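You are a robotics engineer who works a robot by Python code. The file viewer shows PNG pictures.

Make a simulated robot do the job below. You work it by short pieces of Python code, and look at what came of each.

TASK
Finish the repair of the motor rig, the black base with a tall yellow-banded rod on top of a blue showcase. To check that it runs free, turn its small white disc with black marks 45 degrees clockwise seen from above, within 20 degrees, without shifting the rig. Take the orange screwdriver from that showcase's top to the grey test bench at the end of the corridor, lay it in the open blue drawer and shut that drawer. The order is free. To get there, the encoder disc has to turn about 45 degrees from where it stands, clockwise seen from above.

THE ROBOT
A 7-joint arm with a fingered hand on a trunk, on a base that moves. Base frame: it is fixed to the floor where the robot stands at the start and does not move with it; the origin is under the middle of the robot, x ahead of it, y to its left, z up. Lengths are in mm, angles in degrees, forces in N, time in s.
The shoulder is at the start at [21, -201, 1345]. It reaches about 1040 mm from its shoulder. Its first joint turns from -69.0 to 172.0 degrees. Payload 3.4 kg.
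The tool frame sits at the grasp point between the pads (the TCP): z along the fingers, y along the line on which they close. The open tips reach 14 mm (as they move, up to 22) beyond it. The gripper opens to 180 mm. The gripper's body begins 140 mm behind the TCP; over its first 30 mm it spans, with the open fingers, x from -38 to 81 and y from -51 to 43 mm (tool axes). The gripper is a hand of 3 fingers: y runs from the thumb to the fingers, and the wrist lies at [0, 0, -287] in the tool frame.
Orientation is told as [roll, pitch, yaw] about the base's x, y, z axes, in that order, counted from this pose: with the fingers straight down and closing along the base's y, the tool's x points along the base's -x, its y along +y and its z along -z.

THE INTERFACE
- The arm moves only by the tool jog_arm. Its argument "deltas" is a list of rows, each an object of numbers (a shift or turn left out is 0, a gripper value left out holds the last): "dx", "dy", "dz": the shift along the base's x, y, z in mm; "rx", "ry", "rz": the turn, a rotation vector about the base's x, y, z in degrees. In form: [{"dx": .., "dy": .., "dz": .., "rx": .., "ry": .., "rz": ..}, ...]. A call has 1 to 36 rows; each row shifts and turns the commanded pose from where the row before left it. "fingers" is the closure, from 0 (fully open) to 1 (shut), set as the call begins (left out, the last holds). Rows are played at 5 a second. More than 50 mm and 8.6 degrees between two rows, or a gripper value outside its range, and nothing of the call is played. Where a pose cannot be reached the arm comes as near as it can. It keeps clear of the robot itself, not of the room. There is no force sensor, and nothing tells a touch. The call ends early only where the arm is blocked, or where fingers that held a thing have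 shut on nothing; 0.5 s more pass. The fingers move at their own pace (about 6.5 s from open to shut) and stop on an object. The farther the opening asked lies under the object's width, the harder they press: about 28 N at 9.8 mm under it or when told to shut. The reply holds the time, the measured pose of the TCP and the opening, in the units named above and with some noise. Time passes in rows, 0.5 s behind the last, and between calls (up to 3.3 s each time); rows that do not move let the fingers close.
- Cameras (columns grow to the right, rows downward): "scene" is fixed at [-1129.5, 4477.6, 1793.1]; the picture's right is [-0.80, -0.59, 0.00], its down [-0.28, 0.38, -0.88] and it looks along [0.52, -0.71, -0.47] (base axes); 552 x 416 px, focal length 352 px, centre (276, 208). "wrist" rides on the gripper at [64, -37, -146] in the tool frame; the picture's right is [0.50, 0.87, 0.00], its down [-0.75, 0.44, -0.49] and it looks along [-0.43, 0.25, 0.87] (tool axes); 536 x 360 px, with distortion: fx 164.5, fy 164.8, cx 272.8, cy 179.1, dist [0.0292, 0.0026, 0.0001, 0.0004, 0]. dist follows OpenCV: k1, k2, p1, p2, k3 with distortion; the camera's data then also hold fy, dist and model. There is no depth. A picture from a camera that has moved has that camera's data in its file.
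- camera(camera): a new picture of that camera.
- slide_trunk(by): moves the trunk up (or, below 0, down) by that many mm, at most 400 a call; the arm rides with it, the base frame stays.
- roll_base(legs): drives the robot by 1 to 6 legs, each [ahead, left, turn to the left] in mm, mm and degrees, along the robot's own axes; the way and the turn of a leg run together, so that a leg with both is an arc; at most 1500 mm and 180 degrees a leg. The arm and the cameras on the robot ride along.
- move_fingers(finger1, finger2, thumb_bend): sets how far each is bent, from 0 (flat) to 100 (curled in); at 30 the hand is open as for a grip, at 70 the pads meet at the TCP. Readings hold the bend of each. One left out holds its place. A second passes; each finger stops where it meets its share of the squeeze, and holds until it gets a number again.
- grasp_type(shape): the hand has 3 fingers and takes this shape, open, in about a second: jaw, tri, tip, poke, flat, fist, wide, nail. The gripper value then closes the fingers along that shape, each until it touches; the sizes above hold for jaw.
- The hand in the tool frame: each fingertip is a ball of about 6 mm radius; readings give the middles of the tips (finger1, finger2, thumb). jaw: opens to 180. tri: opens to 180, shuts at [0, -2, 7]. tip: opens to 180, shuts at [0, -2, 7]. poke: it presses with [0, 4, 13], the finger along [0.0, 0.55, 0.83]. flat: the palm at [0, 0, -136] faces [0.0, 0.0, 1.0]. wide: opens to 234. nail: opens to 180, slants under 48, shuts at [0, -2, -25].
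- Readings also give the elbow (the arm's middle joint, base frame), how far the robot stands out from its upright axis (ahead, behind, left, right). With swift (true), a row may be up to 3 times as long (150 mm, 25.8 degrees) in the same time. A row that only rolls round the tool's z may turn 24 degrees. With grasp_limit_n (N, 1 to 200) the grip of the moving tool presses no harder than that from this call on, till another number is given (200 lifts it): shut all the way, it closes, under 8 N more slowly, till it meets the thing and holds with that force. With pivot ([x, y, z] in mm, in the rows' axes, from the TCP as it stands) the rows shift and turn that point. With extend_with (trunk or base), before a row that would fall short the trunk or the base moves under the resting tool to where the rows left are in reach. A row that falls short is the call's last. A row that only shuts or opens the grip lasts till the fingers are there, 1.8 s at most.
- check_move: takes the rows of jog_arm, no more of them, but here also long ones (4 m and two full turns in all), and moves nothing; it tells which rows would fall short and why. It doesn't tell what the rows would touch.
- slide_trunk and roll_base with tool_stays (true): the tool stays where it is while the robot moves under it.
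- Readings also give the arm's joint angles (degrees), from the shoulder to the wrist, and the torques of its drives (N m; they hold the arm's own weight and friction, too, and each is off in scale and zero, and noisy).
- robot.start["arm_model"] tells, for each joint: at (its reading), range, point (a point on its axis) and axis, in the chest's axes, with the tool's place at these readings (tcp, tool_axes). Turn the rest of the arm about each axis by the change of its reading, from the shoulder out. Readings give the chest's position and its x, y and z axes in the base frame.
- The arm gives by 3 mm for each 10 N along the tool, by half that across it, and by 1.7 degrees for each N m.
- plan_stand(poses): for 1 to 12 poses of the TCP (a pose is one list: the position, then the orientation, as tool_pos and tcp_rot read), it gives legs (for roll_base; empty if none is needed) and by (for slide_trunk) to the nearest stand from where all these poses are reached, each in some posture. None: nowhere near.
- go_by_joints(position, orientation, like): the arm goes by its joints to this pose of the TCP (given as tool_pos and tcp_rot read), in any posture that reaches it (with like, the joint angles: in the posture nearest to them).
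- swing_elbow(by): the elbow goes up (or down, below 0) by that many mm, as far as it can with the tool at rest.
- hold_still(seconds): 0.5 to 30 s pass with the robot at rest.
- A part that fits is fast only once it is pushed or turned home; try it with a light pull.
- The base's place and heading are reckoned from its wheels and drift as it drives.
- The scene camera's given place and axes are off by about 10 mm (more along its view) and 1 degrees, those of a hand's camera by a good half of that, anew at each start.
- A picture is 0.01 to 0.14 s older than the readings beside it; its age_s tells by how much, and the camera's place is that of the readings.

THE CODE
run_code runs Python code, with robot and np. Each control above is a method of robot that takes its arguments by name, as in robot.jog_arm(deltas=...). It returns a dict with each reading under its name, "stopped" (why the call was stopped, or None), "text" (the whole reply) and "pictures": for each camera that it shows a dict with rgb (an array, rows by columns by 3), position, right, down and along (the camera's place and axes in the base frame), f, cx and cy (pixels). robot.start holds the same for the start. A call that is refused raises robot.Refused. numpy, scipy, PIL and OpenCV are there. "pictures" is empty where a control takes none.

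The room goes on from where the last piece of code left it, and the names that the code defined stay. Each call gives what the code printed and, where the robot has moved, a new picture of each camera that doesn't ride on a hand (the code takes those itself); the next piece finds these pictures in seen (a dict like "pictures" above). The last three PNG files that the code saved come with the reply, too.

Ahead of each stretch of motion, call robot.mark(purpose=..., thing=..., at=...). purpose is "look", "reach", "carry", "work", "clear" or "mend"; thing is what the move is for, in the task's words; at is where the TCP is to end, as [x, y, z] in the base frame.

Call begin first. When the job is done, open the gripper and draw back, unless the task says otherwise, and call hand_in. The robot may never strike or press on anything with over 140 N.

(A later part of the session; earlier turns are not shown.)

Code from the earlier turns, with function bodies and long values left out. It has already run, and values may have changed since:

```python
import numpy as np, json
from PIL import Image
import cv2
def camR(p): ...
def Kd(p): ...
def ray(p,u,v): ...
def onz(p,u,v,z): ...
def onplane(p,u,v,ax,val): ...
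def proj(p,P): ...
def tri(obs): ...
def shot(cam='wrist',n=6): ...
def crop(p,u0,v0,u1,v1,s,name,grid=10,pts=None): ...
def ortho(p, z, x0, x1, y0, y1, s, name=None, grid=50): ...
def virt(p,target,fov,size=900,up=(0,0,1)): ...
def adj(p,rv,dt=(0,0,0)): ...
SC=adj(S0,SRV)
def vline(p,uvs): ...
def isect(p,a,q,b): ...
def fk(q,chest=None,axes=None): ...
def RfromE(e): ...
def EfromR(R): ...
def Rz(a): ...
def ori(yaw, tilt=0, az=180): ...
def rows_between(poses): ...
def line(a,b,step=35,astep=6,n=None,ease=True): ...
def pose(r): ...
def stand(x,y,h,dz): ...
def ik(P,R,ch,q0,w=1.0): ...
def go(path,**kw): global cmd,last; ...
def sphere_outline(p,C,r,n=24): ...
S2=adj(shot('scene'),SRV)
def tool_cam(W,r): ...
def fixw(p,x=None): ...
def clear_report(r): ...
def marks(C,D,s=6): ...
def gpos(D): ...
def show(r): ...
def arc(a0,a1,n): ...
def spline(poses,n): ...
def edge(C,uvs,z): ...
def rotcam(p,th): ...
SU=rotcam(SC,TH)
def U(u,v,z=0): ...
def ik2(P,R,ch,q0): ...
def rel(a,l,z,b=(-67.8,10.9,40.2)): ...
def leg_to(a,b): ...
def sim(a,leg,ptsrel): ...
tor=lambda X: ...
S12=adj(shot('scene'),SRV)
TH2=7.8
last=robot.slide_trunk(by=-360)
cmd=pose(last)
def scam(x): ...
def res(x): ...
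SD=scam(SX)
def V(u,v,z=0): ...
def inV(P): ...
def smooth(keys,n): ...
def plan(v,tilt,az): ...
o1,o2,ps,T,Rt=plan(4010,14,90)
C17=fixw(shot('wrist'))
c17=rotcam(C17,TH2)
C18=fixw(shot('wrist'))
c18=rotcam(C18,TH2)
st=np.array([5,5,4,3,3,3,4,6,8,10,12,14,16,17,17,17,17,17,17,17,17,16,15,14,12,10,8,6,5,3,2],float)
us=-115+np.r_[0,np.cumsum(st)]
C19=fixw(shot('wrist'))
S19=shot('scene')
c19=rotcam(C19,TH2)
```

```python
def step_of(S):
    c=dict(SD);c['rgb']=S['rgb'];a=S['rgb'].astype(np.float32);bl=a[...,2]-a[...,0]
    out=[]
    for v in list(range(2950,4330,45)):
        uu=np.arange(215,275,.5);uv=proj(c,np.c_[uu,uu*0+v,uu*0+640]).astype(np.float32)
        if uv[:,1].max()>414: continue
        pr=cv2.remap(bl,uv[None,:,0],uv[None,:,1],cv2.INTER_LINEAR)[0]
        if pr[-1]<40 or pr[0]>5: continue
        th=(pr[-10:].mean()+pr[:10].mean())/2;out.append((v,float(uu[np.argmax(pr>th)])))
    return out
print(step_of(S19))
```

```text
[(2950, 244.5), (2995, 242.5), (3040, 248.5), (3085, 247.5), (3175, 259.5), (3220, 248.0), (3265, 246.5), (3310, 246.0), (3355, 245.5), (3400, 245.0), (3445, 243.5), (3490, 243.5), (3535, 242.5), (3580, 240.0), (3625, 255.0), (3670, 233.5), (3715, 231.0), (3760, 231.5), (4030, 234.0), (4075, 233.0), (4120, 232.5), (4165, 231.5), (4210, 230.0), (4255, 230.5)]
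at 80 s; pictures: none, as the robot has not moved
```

```python
robot.mark(purpose='work',thing='open blue drawer',at=[float(x) for x in T(218,699).round()])
go([(T(u,699),Rt) for u in(205,208,211,214,216.5,218)])
R20=last;C20=fixw(shot('wrist'));S20=shot('scene')
print(inV(last['tool_pos']));print(step_of(S20))
crop(S20,40,220,290,416,6,'a.png',grid=20)
```

```text
{'stopped': None, 'time_s': 80.7, 'tool_pos': [-408.7, 3980.9, 650.3], 'tcp_rot': [0.0, 14.1, 97.8], 'finger_gap': 78.3, 'bend': [52.0, 52.0, 53.0], 'fingertips': [[40.0, 23.0, 6.9], [-39.6, 23.2, 7.7], [0.7, -45.3, 8.5]], 'joint angles': [116.1, 35.2, 95.2, 90.6, 74.1, 77.8, -19.1], 'joint torques': [11.54, 1.12, -11.7, -2.2, 1.24, -1.44, 0.14]} aim [-406.8 3979.5  650.5] [ 0.  14.  97.8]
[ 135.4 3999.5  650.3]
[(2950, 244.0), (2995, 242.5), (3040, 248.5), (3085, 247.5), (3175, 259.5), (3220, 248.0), (3265, 246.5), (3310, 246.0), (3355, 245.0), (3400, 245.0), (3445, 243.0), (3490, 243.5), (3535, 242.5), (3580, 240.5), (3625, 263.5), (3670, 243.0), (3715, 242.5), (3760, 243.0), (4030, 241.5), (4075, 242.5), (4120, 242.5), (4165, 242.0), (4210, 241.0), (4255, 241.0)]
at 81 s; pictures: scene, a.png
```

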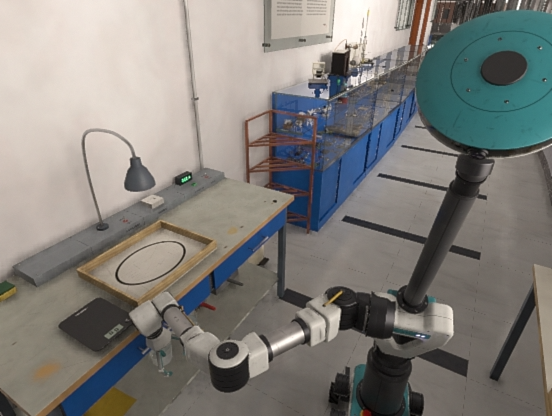

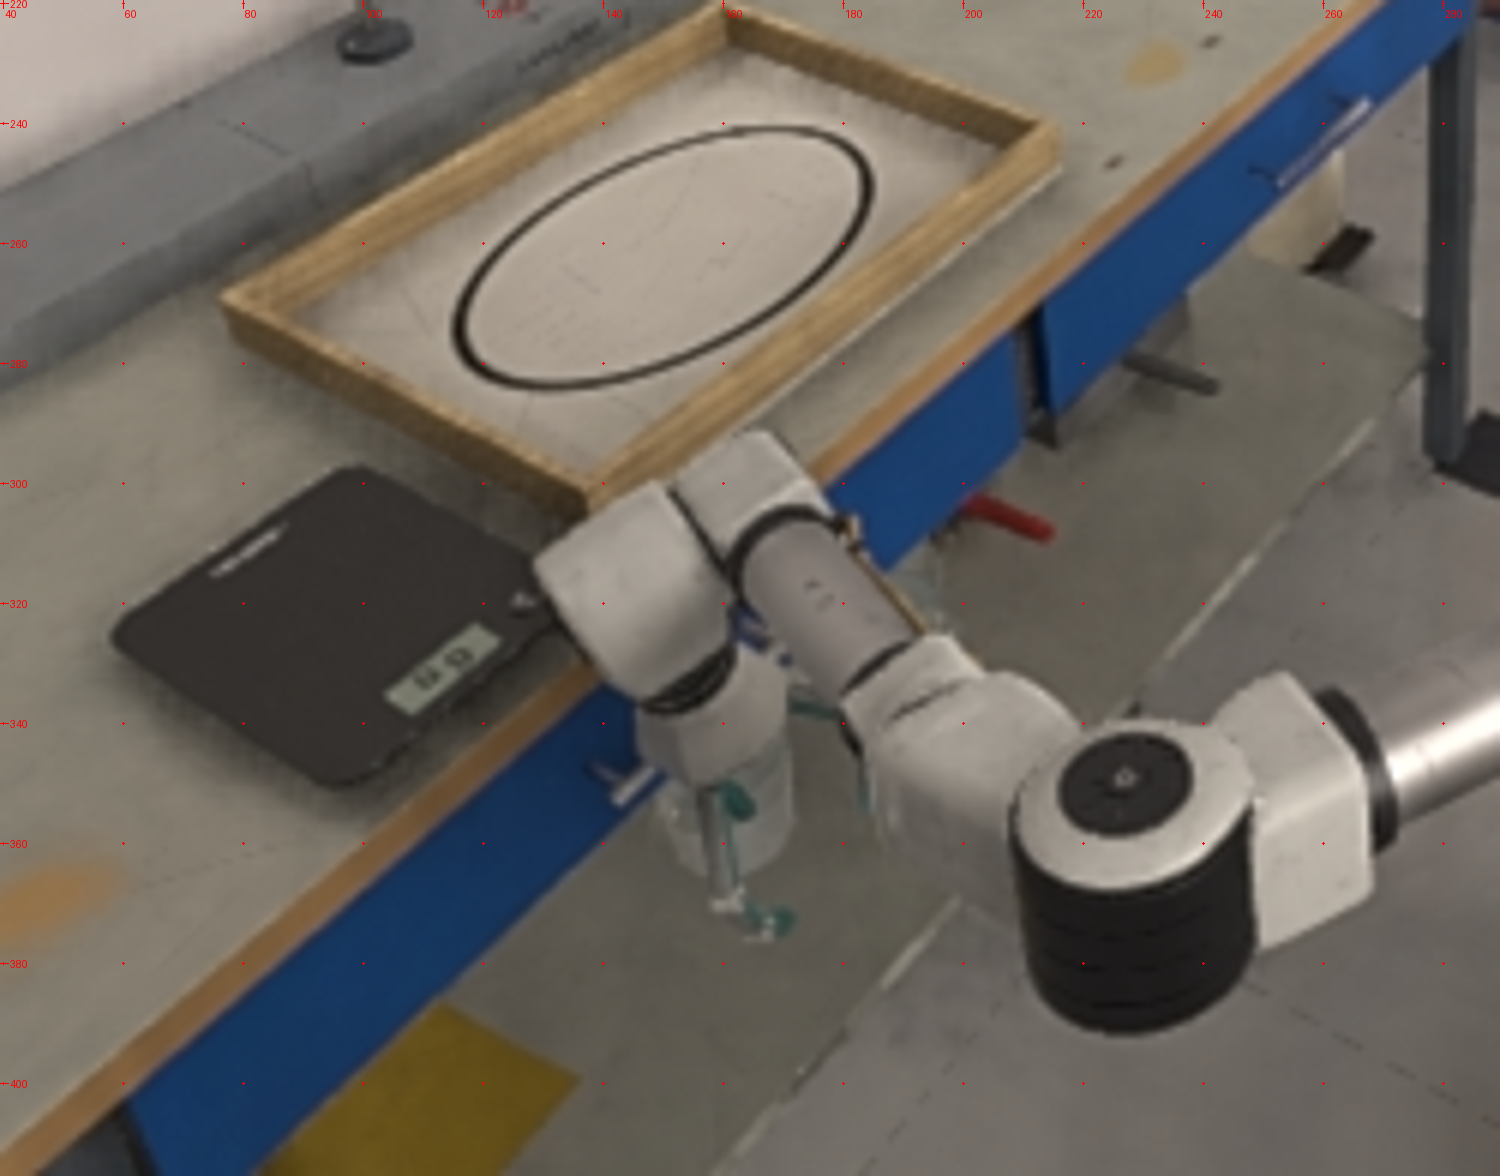

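```python
end=V(-50,4010,760)
robot.mark(purpose='clear',thing='blue drawer',at=[float(x) for x in end.round()])
go(spline([cmd,(cmd[0]+V(-60,0,8),Rt),(end,Rt)],12),fingers=0.0)
S21=shot('scene');C21=fixw(shot('wrist'))
print(step_of(S21))
crop(S21,0,160,320,416,5,'a.png',grid=1000)
Image.fromarray(C21['rgb']).resize((1072,720),Image.LANCZOS).save('b.png')
A=np.hstack([np.array(Image.fromarray(s['rgb']).crop((305,0,400,100)).resize((760,800),Image.BICUBIC)) for s in(SC,S21)]);Image.fromarray(A).save('c.png')
```

```text
{'stopped': None, 'time_s': 83.6, 'tool_pos': [-593.6, 3966.6, 758.5], 'tcp_rot': [0.3, 14.0, 97.7], 'finger_gap': 179.8, 'bend': [30.0, 30.0, 27.0], 'fingertips': [[82.4, 47.8, 7.7], [-83.0, 47.9, 7.9], [0.0, -96.4, 7.8]], 'joint angles': [124.5, 6.7, 83.2, 120.9, 64.4, 83.0, -22.9], 'joint torques': [16.35, -2.07, -10.05, -2.89, 0.54, -0.03, 0.17]} aim [-593.8 3966.1  760. ] [ 0.  14.  97.8]
[(2950, 244.5), (2995, 242.5), (3040, 248.5), (3085, 247.0), (3175, 260.0), (3220, 248.0), (3265, 246.5), (3310, 246.0), (3355, 245.0), (3400, 245.0), (3445, 243.0), (3490, 243.5), (3535, 242.5), (3580, 240.5), (3625, 265.0), (3940, 243.5), (3985, 264.0), (4030, 241.5), (4075, 241.5), (4120, 242.5), (4165, 242.0), (4210, 241.0), (4255, 241.0)]
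at 84 s; pictures: scene, a.png, b.png, c.png
```

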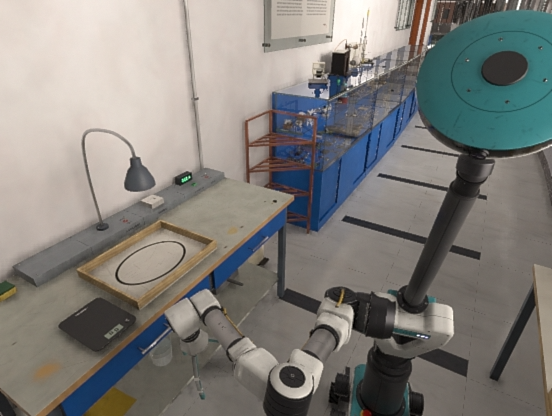

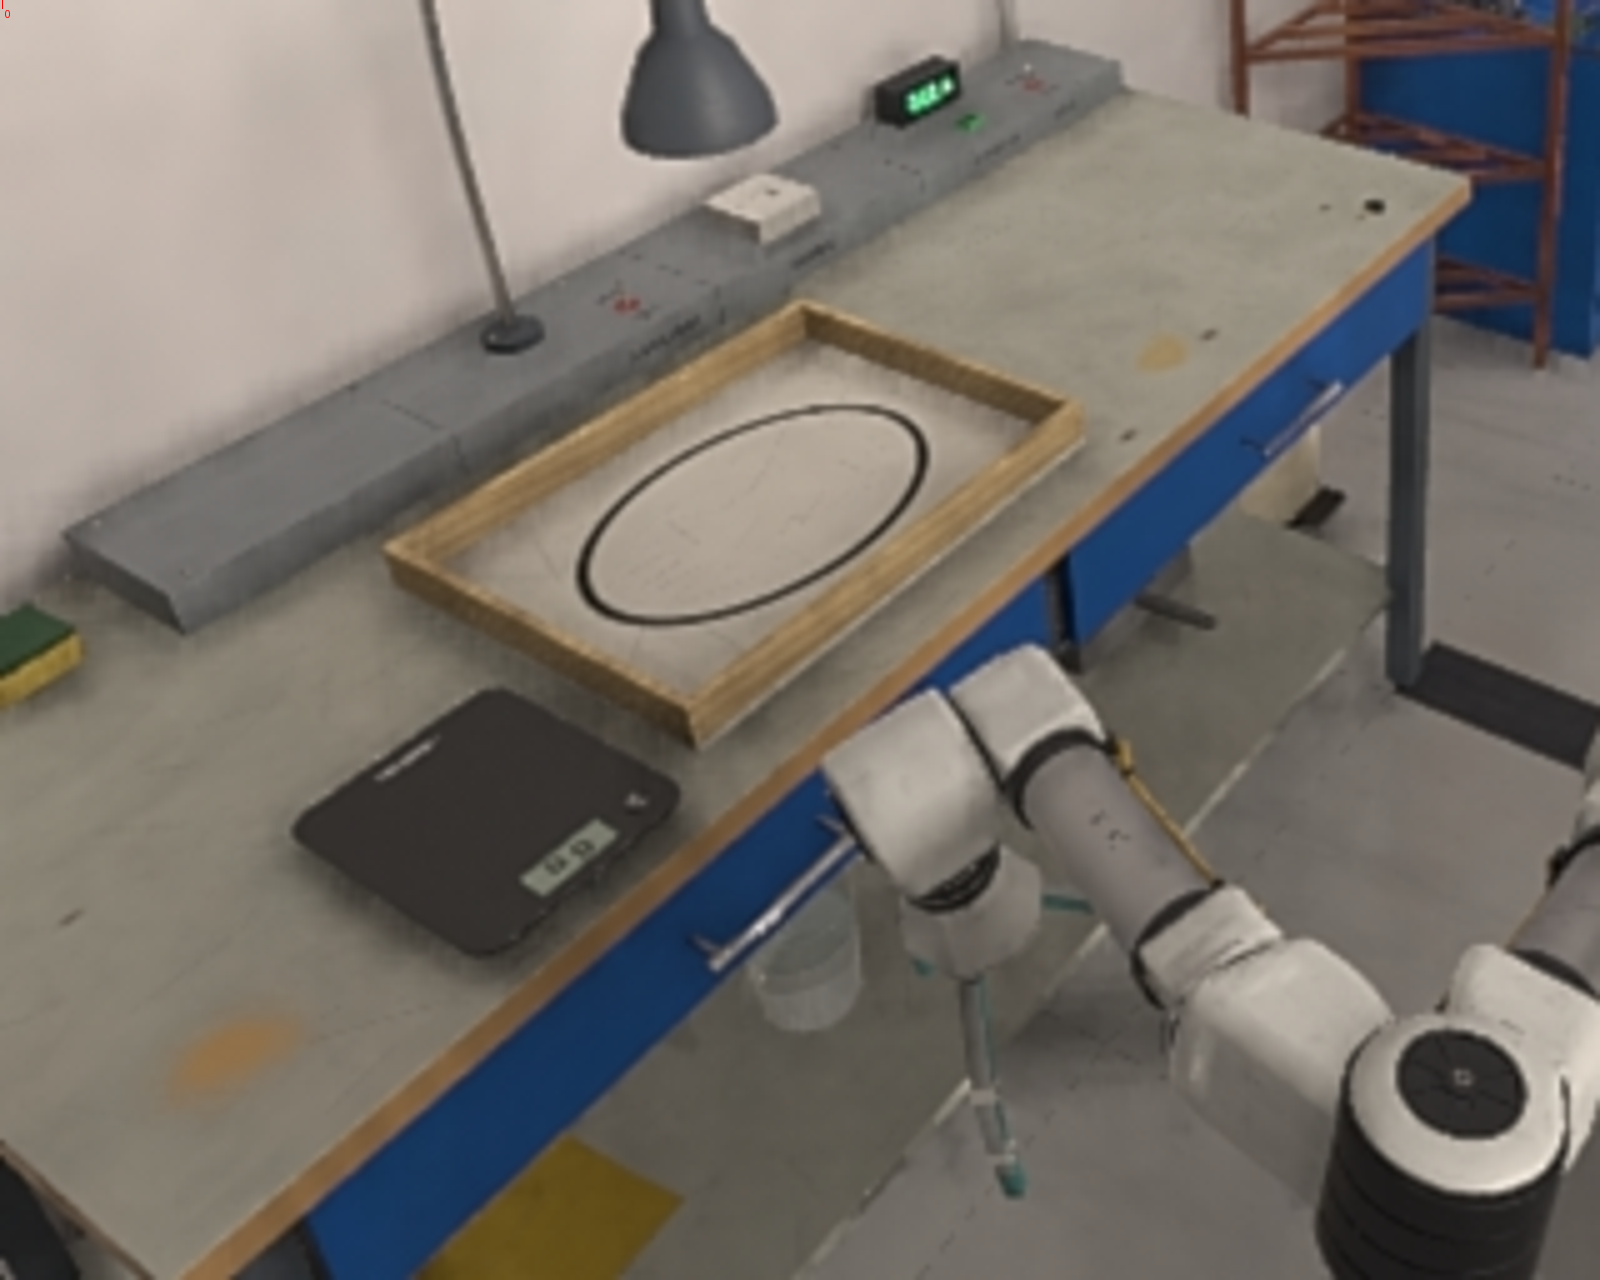

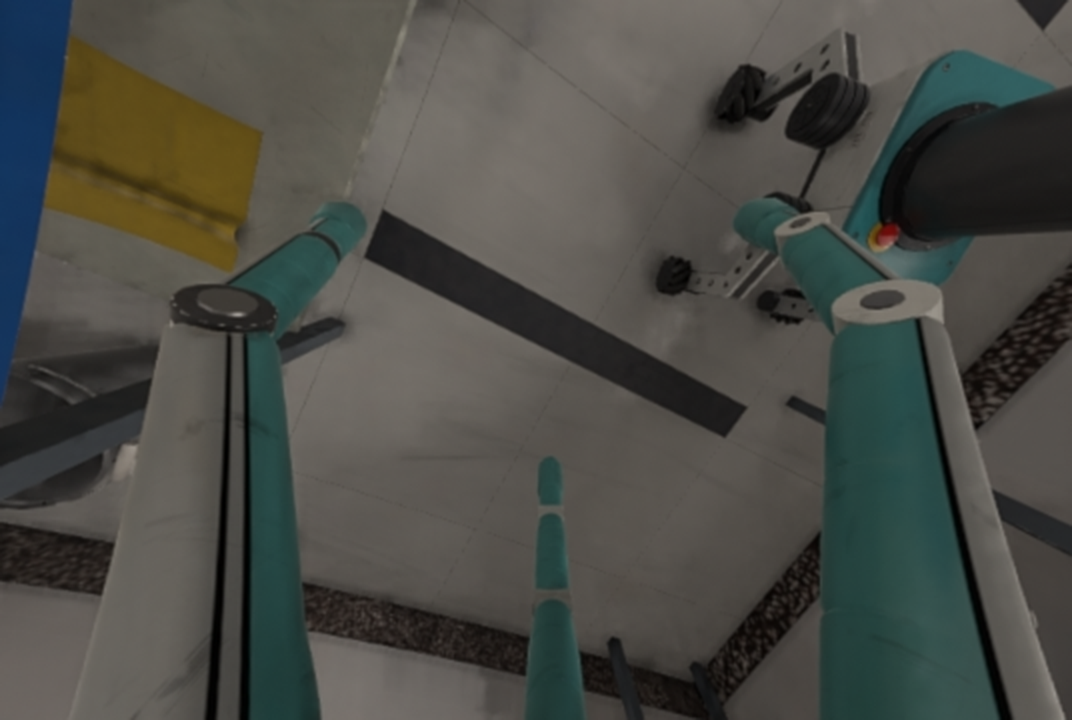

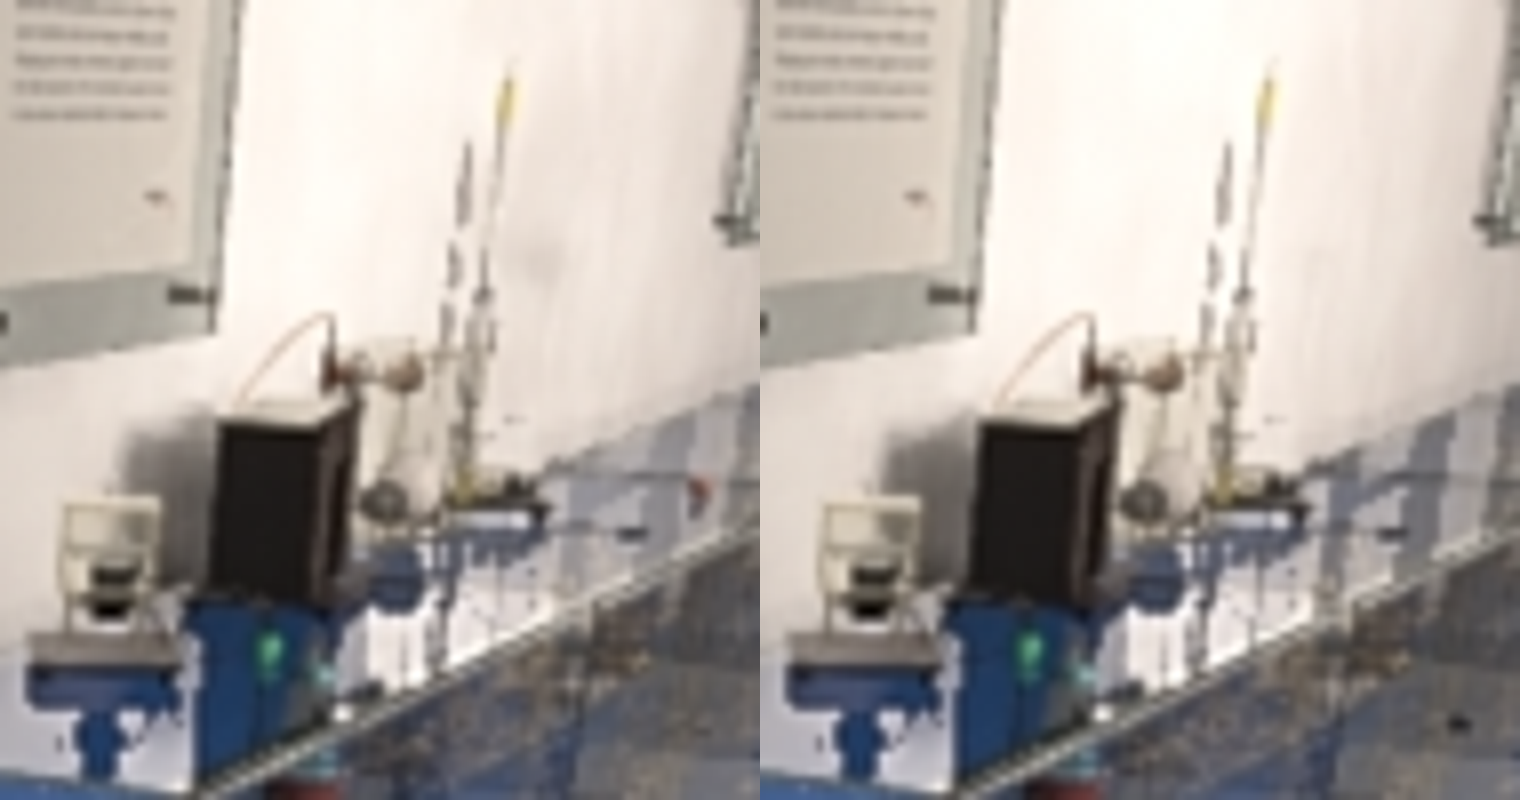

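```python
A=np.hstack([np.array(Image.fromarray(s['rgb']).crop((370,55,410,115)).resize((400,600),Image.BICUBIC)) for s in(SC,S2,S12,S21)]);Image.fromarray(A).save('c.png')
print([onplane(SU,392,90,0,u).round() for u in(360,450,600)])
```

```text
[array([ 360., -123.,  931.]), array([ 450., -529.,  856.]), array([  600., -1207.,   732.])]
at 84 s; pictures: c.png
```

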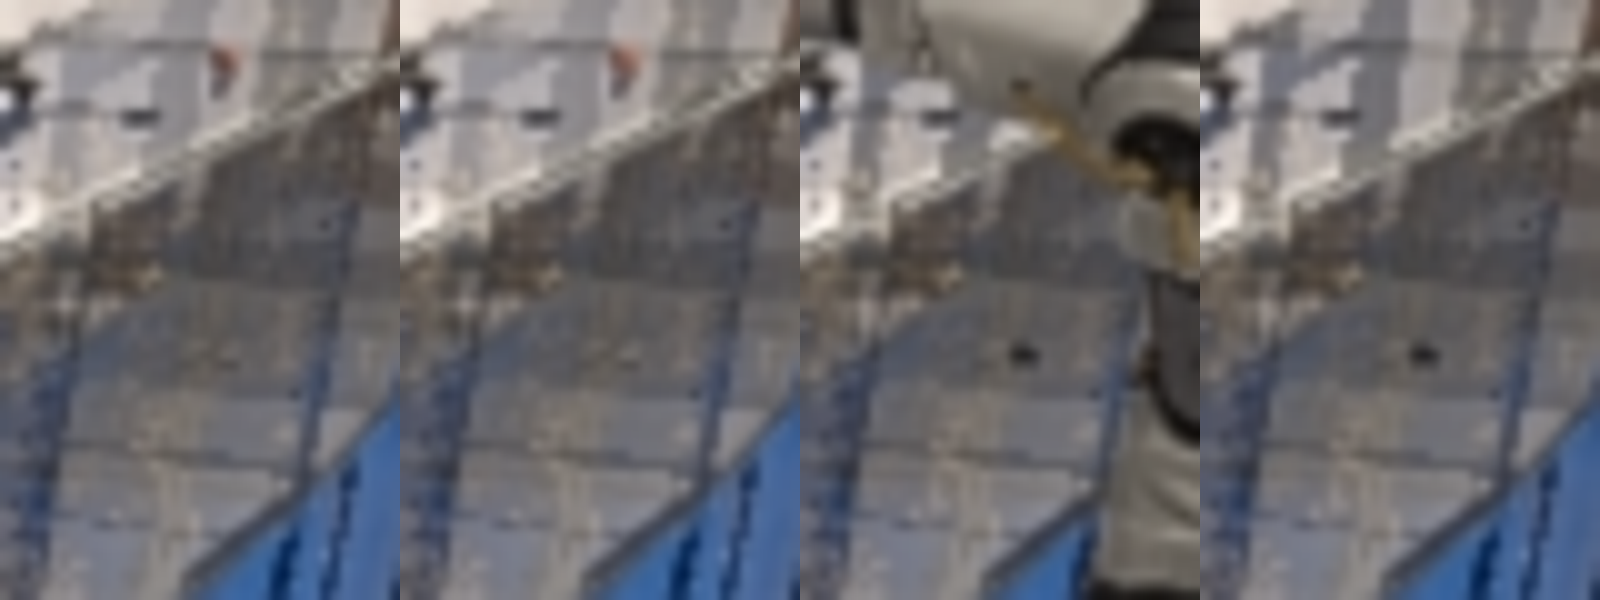

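Request:
hand_in()

```text
Handed in.
```

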